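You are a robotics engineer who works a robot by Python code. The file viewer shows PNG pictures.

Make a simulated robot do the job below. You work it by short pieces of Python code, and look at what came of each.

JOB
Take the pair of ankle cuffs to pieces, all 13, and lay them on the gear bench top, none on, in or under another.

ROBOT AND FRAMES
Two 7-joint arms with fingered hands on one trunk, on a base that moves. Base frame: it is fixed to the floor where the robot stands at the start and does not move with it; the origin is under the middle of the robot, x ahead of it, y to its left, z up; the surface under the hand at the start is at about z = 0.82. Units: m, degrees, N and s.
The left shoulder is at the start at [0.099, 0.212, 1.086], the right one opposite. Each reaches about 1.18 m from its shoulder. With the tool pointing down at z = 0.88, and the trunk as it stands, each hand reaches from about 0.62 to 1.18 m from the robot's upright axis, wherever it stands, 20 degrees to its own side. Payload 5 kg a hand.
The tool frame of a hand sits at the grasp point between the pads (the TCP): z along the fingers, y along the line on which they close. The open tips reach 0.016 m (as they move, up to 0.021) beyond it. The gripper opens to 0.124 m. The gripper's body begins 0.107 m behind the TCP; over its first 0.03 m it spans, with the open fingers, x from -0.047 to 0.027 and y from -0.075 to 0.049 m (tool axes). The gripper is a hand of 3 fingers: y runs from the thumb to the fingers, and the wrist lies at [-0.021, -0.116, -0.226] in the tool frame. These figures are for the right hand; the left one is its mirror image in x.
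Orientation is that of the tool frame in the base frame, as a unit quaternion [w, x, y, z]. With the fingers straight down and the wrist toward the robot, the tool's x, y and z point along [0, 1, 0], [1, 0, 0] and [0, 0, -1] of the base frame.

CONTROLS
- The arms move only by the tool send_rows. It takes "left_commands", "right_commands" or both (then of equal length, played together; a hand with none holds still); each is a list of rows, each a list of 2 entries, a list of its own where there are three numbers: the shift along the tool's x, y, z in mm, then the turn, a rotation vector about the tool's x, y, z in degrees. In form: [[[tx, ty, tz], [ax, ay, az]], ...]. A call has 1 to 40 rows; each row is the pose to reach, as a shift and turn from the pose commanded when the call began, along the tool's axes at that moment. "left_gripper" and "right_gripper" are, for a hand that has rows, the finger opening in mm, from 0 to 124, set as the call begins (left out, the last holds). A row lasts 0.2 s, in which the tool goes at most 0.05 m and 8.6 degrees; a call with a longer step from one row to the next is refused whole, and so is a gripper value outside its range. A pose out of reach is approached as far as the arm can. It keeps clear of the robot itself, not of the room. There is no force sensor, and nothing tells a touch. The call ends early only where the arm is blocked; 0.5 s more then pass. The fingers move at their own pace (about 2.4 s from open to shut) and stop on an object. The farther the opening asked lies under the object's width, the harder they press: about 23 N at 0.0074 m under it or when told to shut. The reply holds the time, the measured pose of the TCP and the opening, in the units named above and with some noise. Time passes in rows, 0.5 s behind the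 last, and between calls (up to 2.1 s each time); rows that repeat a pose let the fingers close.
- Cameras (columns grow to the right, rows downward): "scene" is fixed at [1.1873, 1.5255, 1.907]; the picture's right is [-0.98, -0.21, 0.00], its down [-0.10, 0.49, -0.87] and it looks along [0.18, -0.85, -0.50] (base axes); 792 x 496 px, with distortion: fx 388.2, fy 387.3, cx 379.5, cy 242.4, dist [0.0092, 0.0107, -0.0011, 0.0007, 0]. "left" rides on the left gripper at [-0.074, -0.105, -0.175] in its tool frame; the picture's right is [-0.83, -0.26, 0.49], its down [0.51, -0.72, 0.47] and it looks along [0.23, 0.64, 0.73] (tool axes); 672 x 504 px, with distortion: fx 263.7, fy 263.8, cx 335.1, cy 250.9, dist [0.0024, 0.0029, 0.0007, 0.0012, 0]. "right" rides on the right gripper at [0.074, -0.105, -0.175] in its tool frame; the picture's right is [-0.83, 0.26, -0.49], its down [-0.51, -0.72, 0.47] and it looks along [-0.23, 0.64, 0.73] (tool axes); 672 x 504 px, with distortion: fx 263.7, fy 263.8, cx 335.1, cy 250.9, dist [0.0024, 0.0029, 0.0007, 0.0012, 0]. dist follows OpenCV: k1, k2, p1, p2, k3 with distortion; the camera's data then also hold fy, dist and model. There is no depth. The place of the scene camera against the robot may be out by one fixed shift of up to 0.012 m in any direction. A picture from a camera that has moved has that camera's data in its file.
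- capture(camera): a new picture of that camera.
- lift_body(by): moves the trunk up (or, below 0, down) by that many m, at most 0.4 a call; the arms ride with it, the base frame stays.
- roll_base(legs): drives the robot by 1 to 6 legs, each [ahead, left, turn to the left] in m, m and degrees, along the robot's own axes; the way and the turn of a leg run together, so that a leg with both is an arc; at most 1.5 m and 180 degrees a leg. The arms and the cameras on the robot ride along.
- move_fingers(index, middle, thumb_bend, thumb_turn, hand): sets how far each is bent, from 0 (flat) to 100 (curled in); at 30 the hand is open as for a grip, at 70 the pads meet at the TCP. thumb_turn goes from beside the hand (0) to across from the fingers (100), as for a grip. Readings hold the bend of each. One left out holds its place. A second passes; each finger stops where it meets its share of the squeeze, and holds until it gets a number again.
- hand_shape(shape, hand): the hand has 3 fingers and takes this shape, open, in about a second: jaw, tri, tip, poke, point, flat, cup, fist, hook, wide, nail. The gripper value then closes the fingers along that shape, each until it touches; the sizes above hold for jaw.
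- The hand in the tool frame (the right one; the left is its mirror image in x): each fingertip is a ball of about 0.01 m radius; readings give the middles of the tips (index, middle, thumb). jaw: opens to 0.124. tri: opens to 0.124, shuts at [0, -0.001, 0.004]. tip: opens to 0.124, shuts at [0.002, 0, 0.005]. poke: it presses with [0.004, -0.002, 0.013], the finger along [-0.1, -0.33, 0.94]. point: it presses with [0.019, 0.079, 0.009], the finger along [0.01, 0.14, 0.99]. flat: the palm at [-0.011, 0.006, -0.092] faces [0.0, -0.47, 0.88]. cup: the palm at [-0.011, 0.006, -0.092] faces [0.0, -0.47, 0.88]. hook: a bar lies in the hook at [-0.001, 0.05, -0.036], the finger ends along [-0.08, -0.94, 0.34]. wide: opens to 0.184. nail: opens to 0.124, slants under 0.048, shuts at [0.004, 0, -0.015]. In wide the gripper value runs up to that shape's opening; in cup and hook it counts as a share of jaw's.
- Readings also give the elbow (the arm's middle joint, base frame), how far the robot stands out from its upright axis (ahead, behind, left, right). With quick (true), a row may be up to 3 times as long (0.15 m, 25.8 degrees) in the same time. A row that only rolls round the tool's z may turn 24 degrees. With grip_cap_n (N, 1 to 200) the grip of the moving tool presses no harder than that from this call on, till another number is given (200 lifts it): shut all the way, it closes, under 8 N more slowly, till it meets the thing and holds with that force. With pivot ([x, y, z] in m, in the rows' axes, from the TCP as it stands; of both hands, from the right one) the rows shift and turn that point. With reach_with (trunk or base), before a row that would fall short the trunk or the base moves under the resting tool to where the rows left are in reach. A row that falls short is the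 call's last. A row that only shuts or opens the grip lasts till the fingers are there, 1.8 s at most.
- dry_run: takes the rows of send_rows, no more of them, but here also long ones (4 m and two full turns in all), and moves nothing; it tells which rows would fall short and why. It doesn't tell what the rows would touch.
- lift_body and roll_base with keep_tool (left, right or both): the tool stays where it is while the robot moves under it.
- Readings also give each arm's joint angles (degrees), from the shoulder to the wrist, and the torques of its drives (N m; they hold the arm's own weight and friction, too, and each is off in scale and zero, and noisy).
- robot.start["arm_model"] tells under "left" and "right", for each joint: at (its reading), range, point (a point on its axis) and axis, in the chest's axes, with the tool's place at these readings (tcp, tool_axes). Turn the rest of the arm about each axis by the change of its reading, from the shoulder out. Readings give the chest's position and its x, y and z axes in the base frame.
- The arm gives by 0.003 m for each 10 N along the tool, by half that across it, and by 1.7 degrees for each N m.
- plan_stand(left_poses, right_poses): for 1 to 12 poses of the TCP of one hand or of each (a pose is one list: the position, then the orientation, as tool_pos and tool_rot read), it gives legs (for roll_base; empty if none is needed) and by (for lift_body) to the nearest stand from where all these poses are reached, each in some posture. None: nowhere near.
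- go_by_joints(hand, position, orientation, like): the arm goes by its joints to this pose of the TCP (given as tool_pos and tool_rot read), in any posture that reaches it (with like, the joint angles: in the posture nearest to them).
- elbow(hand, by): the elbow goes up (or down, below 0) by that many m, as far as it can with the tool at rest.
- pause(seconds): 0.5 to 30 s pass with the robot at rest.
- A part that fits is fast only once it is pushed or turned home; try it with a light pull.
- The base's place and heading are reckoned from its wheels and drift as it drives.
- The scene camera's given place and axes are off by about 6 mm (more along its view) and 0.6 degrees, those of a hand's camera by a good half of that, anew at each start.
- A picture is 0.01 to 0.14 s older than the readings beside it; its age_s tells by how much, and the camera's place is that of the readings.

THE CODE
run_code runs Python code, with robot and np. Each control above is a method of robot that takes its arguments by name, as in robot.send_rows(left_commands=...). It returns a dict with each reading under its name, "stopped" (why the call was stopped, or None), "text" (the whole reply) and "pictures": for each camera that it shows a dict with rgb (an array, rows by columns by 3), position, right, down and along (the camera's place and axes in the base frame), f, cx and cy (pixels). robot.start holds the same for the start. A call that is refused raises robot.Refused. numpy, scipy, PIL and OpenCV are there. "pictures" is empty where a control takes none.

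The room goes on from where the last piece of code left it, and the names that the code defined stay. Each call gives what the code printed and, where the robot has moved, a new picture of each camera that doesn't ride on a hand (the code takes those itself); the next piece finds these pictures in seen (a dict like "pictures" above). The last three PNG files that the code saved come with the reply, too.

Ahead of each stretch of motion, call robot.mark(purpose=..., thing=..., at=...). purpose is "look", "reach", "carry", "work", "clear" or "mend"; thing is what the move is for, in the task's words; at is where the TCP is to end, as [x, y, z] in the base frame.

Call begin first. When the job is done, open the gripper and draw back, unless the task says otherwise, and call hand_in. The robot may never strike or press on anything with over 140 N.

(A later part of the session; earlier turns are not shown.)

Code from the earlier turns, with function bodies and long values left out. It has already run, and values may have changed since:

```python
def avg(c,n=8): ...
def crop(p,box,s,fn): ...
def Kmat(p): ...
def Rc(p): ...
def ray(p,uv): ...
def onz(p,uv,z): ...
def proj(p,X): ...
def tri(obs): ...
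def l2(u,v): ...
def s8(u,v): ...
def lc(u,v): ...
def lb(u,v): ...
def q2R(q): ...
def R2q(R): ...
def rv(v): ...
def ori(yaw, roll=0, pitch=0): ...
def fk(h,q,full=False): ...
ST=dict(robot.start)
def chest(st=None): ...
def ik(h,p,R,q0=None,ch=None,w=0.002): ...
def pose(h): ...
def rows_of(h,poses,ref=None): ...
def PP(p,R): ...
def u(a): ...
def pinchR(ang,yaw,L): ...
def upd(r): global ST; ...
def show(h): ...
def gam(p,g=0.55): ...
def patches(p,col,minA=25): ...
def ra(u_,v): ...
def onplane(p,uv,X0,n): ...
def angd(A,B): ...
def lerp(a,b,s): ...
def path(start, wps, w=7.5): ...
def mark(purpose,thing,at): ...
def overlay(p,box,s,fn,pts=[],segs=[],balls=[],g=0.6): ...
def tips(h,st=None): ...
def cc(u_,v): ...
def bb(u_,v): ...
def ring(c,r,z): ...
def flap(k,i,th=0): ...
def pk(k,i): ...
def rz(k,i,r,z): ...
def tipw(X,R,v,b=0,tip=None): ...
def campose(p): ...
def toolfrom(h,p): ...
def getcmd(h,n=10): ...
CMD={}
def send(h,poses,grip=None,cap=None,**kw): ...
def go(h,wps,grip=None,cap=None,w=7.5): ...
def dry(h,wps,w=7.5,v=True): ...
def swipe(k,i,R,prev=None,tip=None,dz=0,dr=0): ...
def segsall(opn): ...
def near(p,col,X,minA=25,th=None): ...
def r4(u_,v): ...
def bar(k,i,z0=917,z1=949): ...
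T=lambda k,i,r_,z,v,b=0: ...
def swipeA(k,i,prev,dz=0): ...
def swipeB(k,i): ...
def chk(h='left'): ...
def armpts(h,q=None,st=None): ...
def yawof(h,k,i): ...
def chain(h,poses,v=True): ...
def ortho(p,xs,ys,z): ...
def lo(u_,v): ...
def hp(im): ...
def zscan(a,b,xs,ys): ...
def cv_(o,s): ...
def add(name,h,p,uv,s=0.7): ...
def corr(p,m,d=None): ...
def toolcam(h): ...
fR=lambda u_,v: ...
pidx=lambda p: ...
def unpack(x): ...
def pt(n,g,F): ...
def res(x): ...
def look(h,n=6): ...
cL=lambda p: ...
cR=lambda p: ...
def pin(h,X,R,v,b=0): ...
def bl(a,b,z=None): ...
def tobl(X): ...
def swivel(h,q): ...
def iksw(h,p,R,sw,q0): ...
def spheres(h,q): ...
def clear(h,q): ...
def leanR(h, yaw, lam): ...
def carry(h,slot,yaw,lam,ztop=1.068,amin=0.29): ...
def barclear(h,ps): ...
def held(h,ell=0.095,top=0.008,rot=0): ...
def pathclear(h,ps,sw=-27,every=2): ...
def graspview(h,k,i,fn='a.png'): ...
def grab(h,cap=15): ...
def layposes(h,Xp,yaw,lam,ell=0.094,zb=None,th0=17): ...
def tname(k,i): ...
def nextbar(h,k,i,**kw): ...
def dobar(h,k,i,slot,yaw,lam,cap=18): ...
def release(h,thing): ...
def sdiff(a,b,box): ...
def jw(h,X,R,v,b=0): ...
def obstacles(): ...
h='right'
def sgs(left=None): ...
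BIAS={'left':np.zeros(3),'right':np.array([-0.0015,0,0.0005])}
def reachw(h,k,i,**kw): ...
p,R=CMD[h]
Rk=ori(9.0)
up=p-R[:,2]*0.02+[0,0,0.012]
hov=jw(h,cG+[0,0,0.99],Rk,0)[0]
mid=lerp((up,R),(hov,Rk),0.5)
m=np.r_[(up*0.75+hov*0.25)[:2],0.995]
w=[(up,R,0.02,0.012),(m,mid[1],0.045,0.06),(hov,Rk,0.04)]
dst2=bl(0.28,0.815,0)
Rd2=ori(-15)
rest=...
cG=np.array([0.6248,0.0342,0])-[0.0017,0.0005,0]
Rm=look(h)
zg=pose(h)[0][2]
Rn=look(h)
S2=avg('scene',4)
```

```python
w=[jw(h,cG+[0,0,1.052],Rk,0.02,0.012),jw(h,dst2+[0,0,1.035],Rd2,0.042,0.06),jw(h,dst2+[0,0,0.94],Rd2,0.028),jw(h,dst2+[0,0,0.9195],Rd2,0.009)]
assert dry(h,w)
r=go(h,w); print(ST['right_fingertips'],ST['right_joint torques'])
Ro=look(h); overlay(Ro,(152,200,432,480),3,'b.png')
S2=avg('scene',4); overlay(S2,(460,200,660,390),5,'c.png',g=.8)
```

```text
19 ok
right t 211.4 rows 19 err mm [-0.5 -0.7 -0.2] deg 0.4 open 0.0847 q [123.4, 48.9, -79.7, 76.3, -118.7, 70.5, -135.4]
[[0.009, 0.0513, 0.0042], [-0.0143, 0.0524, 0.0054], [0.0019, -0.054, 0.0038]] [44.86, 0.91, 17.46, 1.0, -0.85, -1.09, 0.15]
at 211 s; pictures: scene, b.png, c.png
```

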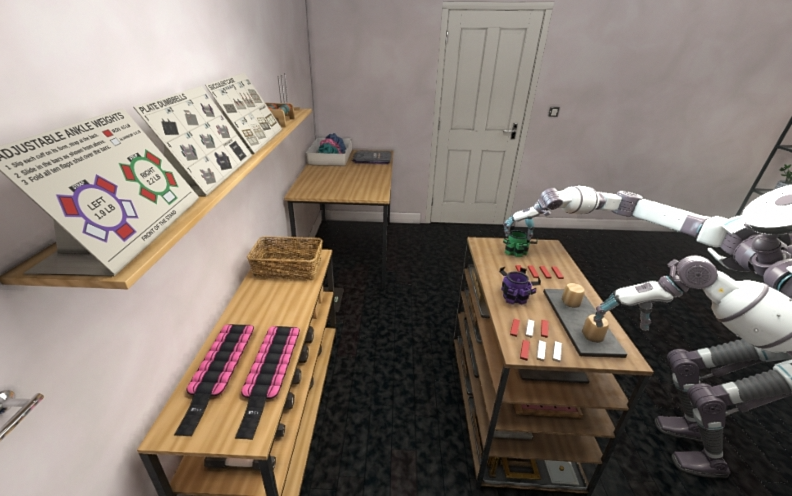

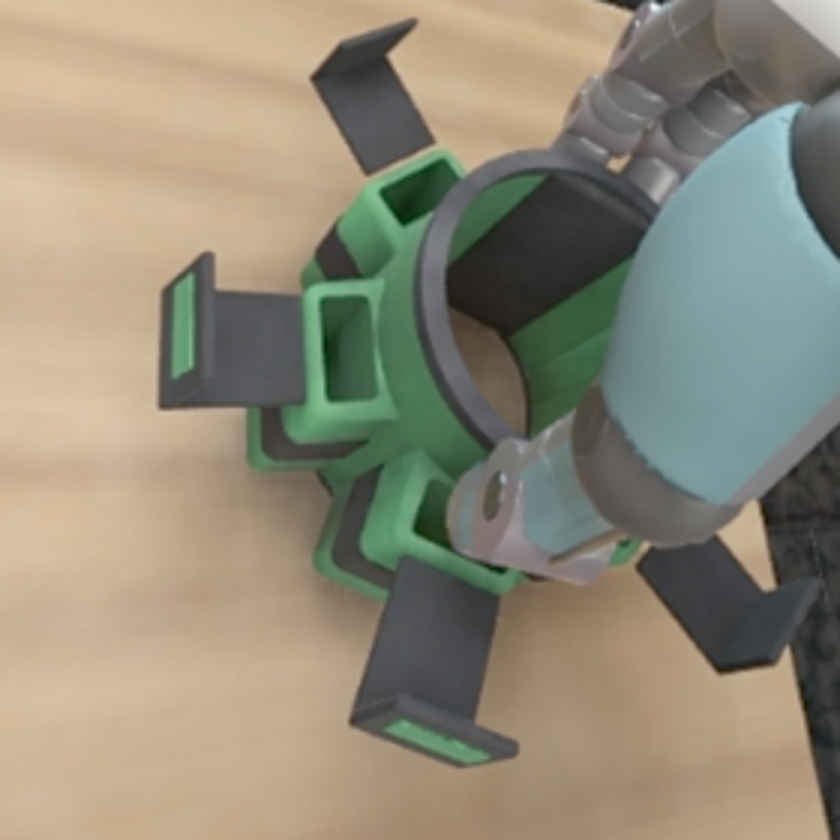

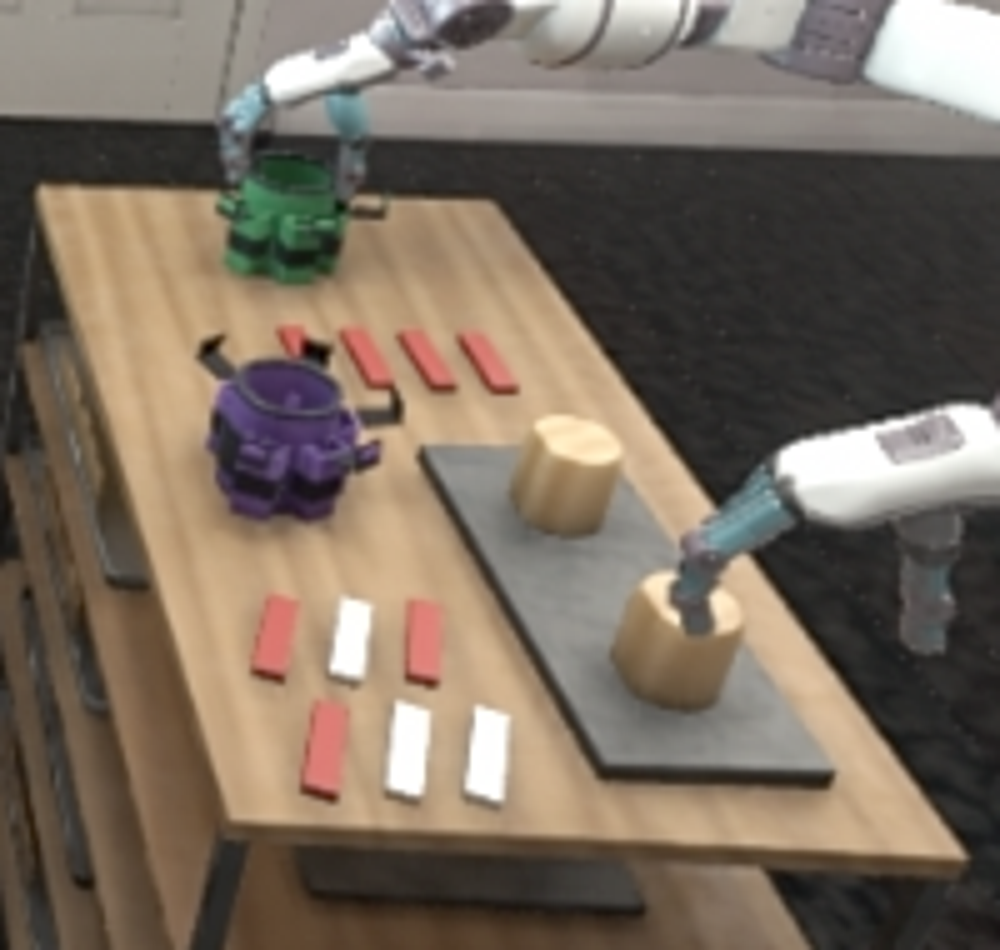

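```python
p,R=CMD[h]; park=np.array([0.62,-0.38,1.09])
mark('clear','green ankle cuff',park)
r=send(h,[CMD[h]],grip=113); assert ST['right_opening']>0.10
w=[(p+[0,0,0.05],R,0.02),(p+[-0.01,0,0.10],R,0.035,0.03),(park,ori(0),0.045)]
assert dry(h,w); r=go(h,w)
Rz=look('right');Lz=look('left');Sz=avg('scene')
overlay(Rz,(0,0,672,504),1.8,'a.png',g=.8)
overlay(Lz,(300,0,672,450),2.5,'b.png',g=.8)
overlay(Sz,(460,210,660,390),6,'c.png',g=.8)
```

```text
right t 212.8 rows 1 err mm [-0.5 -0.7  0. ] deg 0.4 open 0.1136 q [123.4, 48.9, -79.7, 76.2, -118.7, 70.5, -135.4]
9 ok
right t 215.7 rows 9 err mm [-0.2  1.3 -1.2] deg 0.1 open 0.1139 q [134.2, 65.7, -73.4, 103.7, -103.4, 83.3, -143.1]
at 216 s; pictures: scene, a.png, b.png, c.png
```

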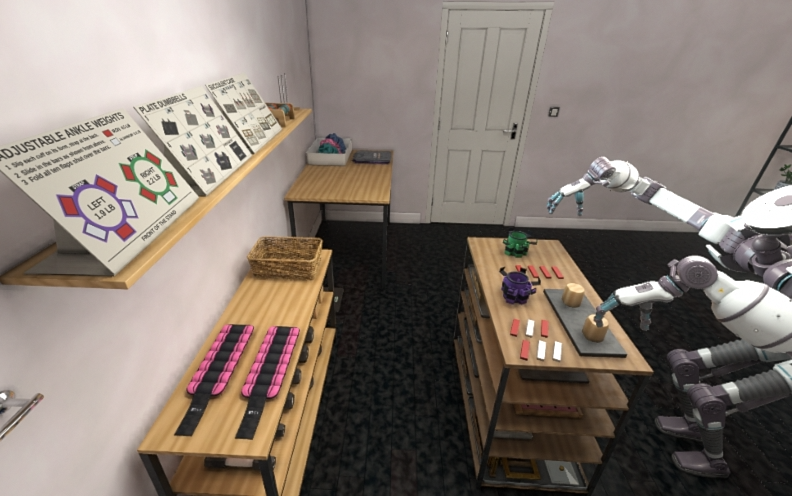

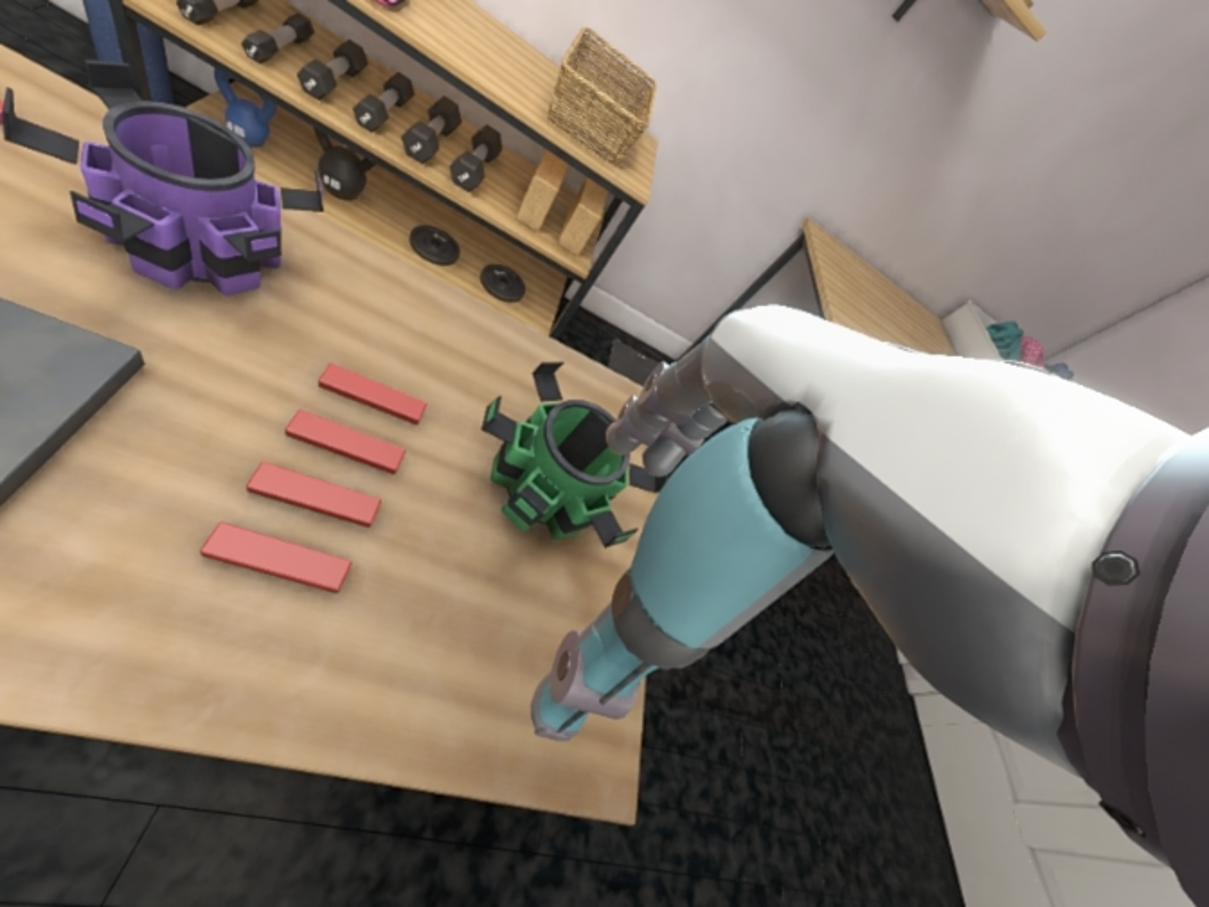

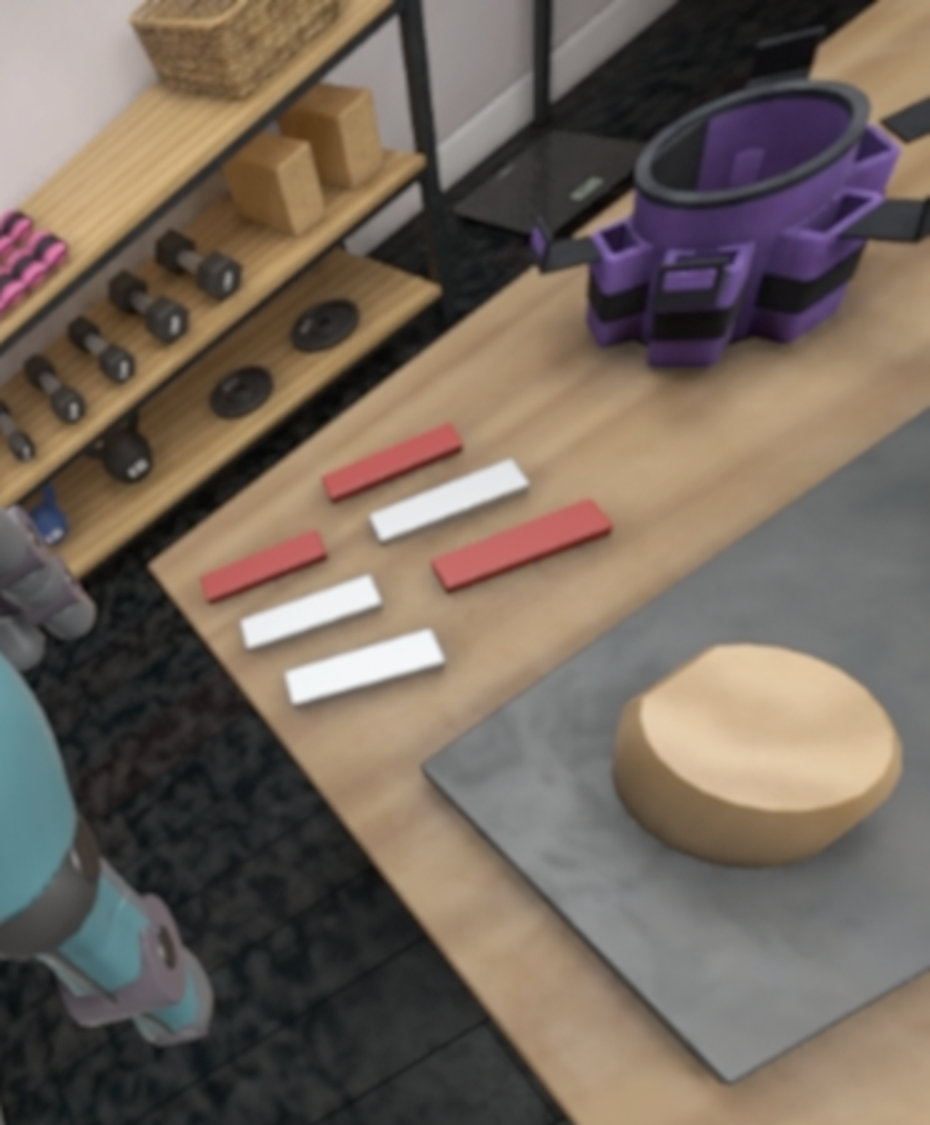

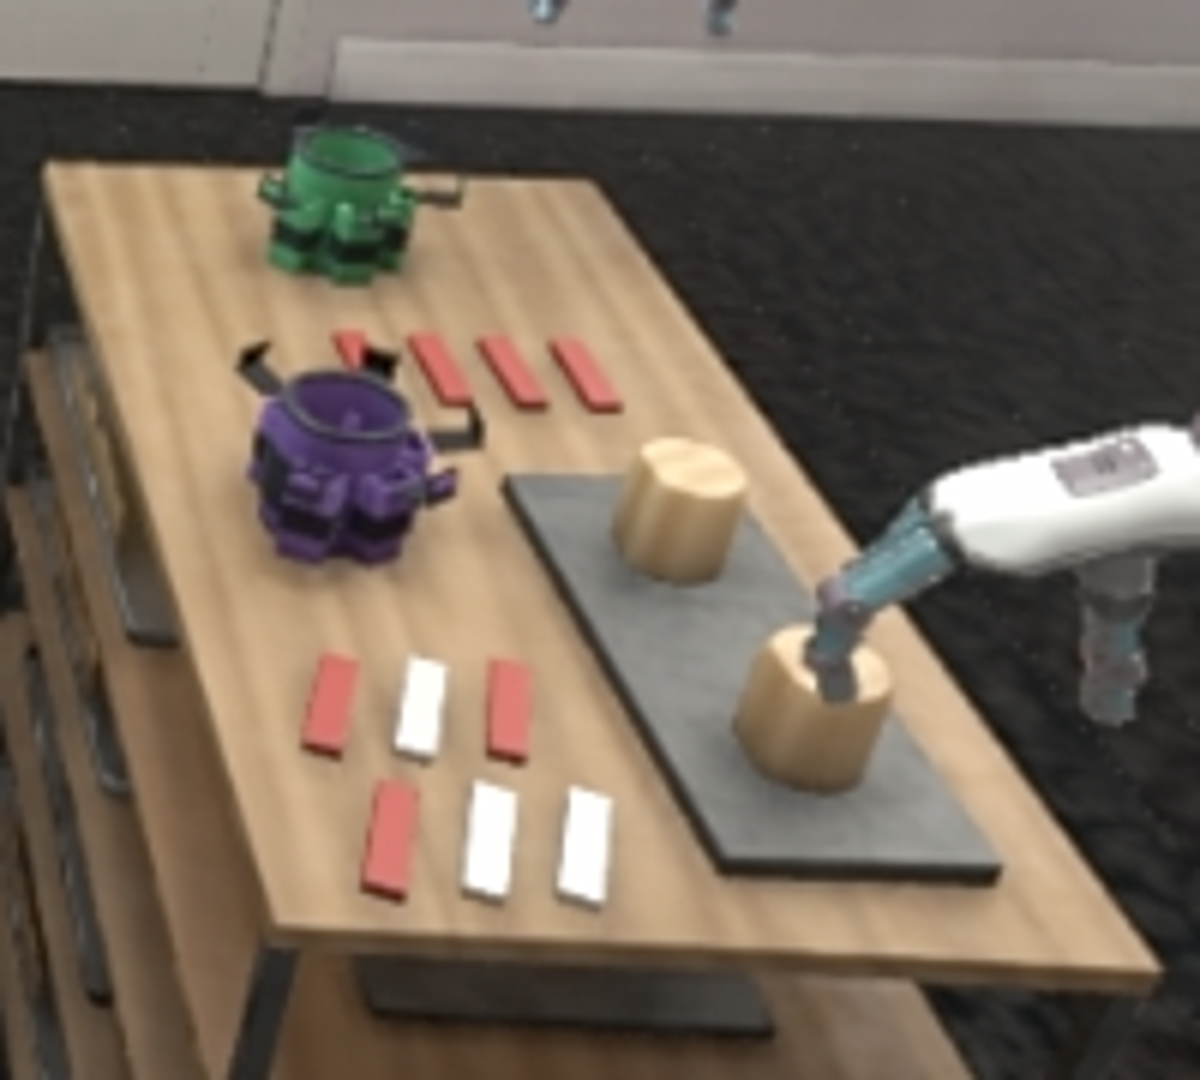

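Request:
hand_in()

```text
Handed in.
```

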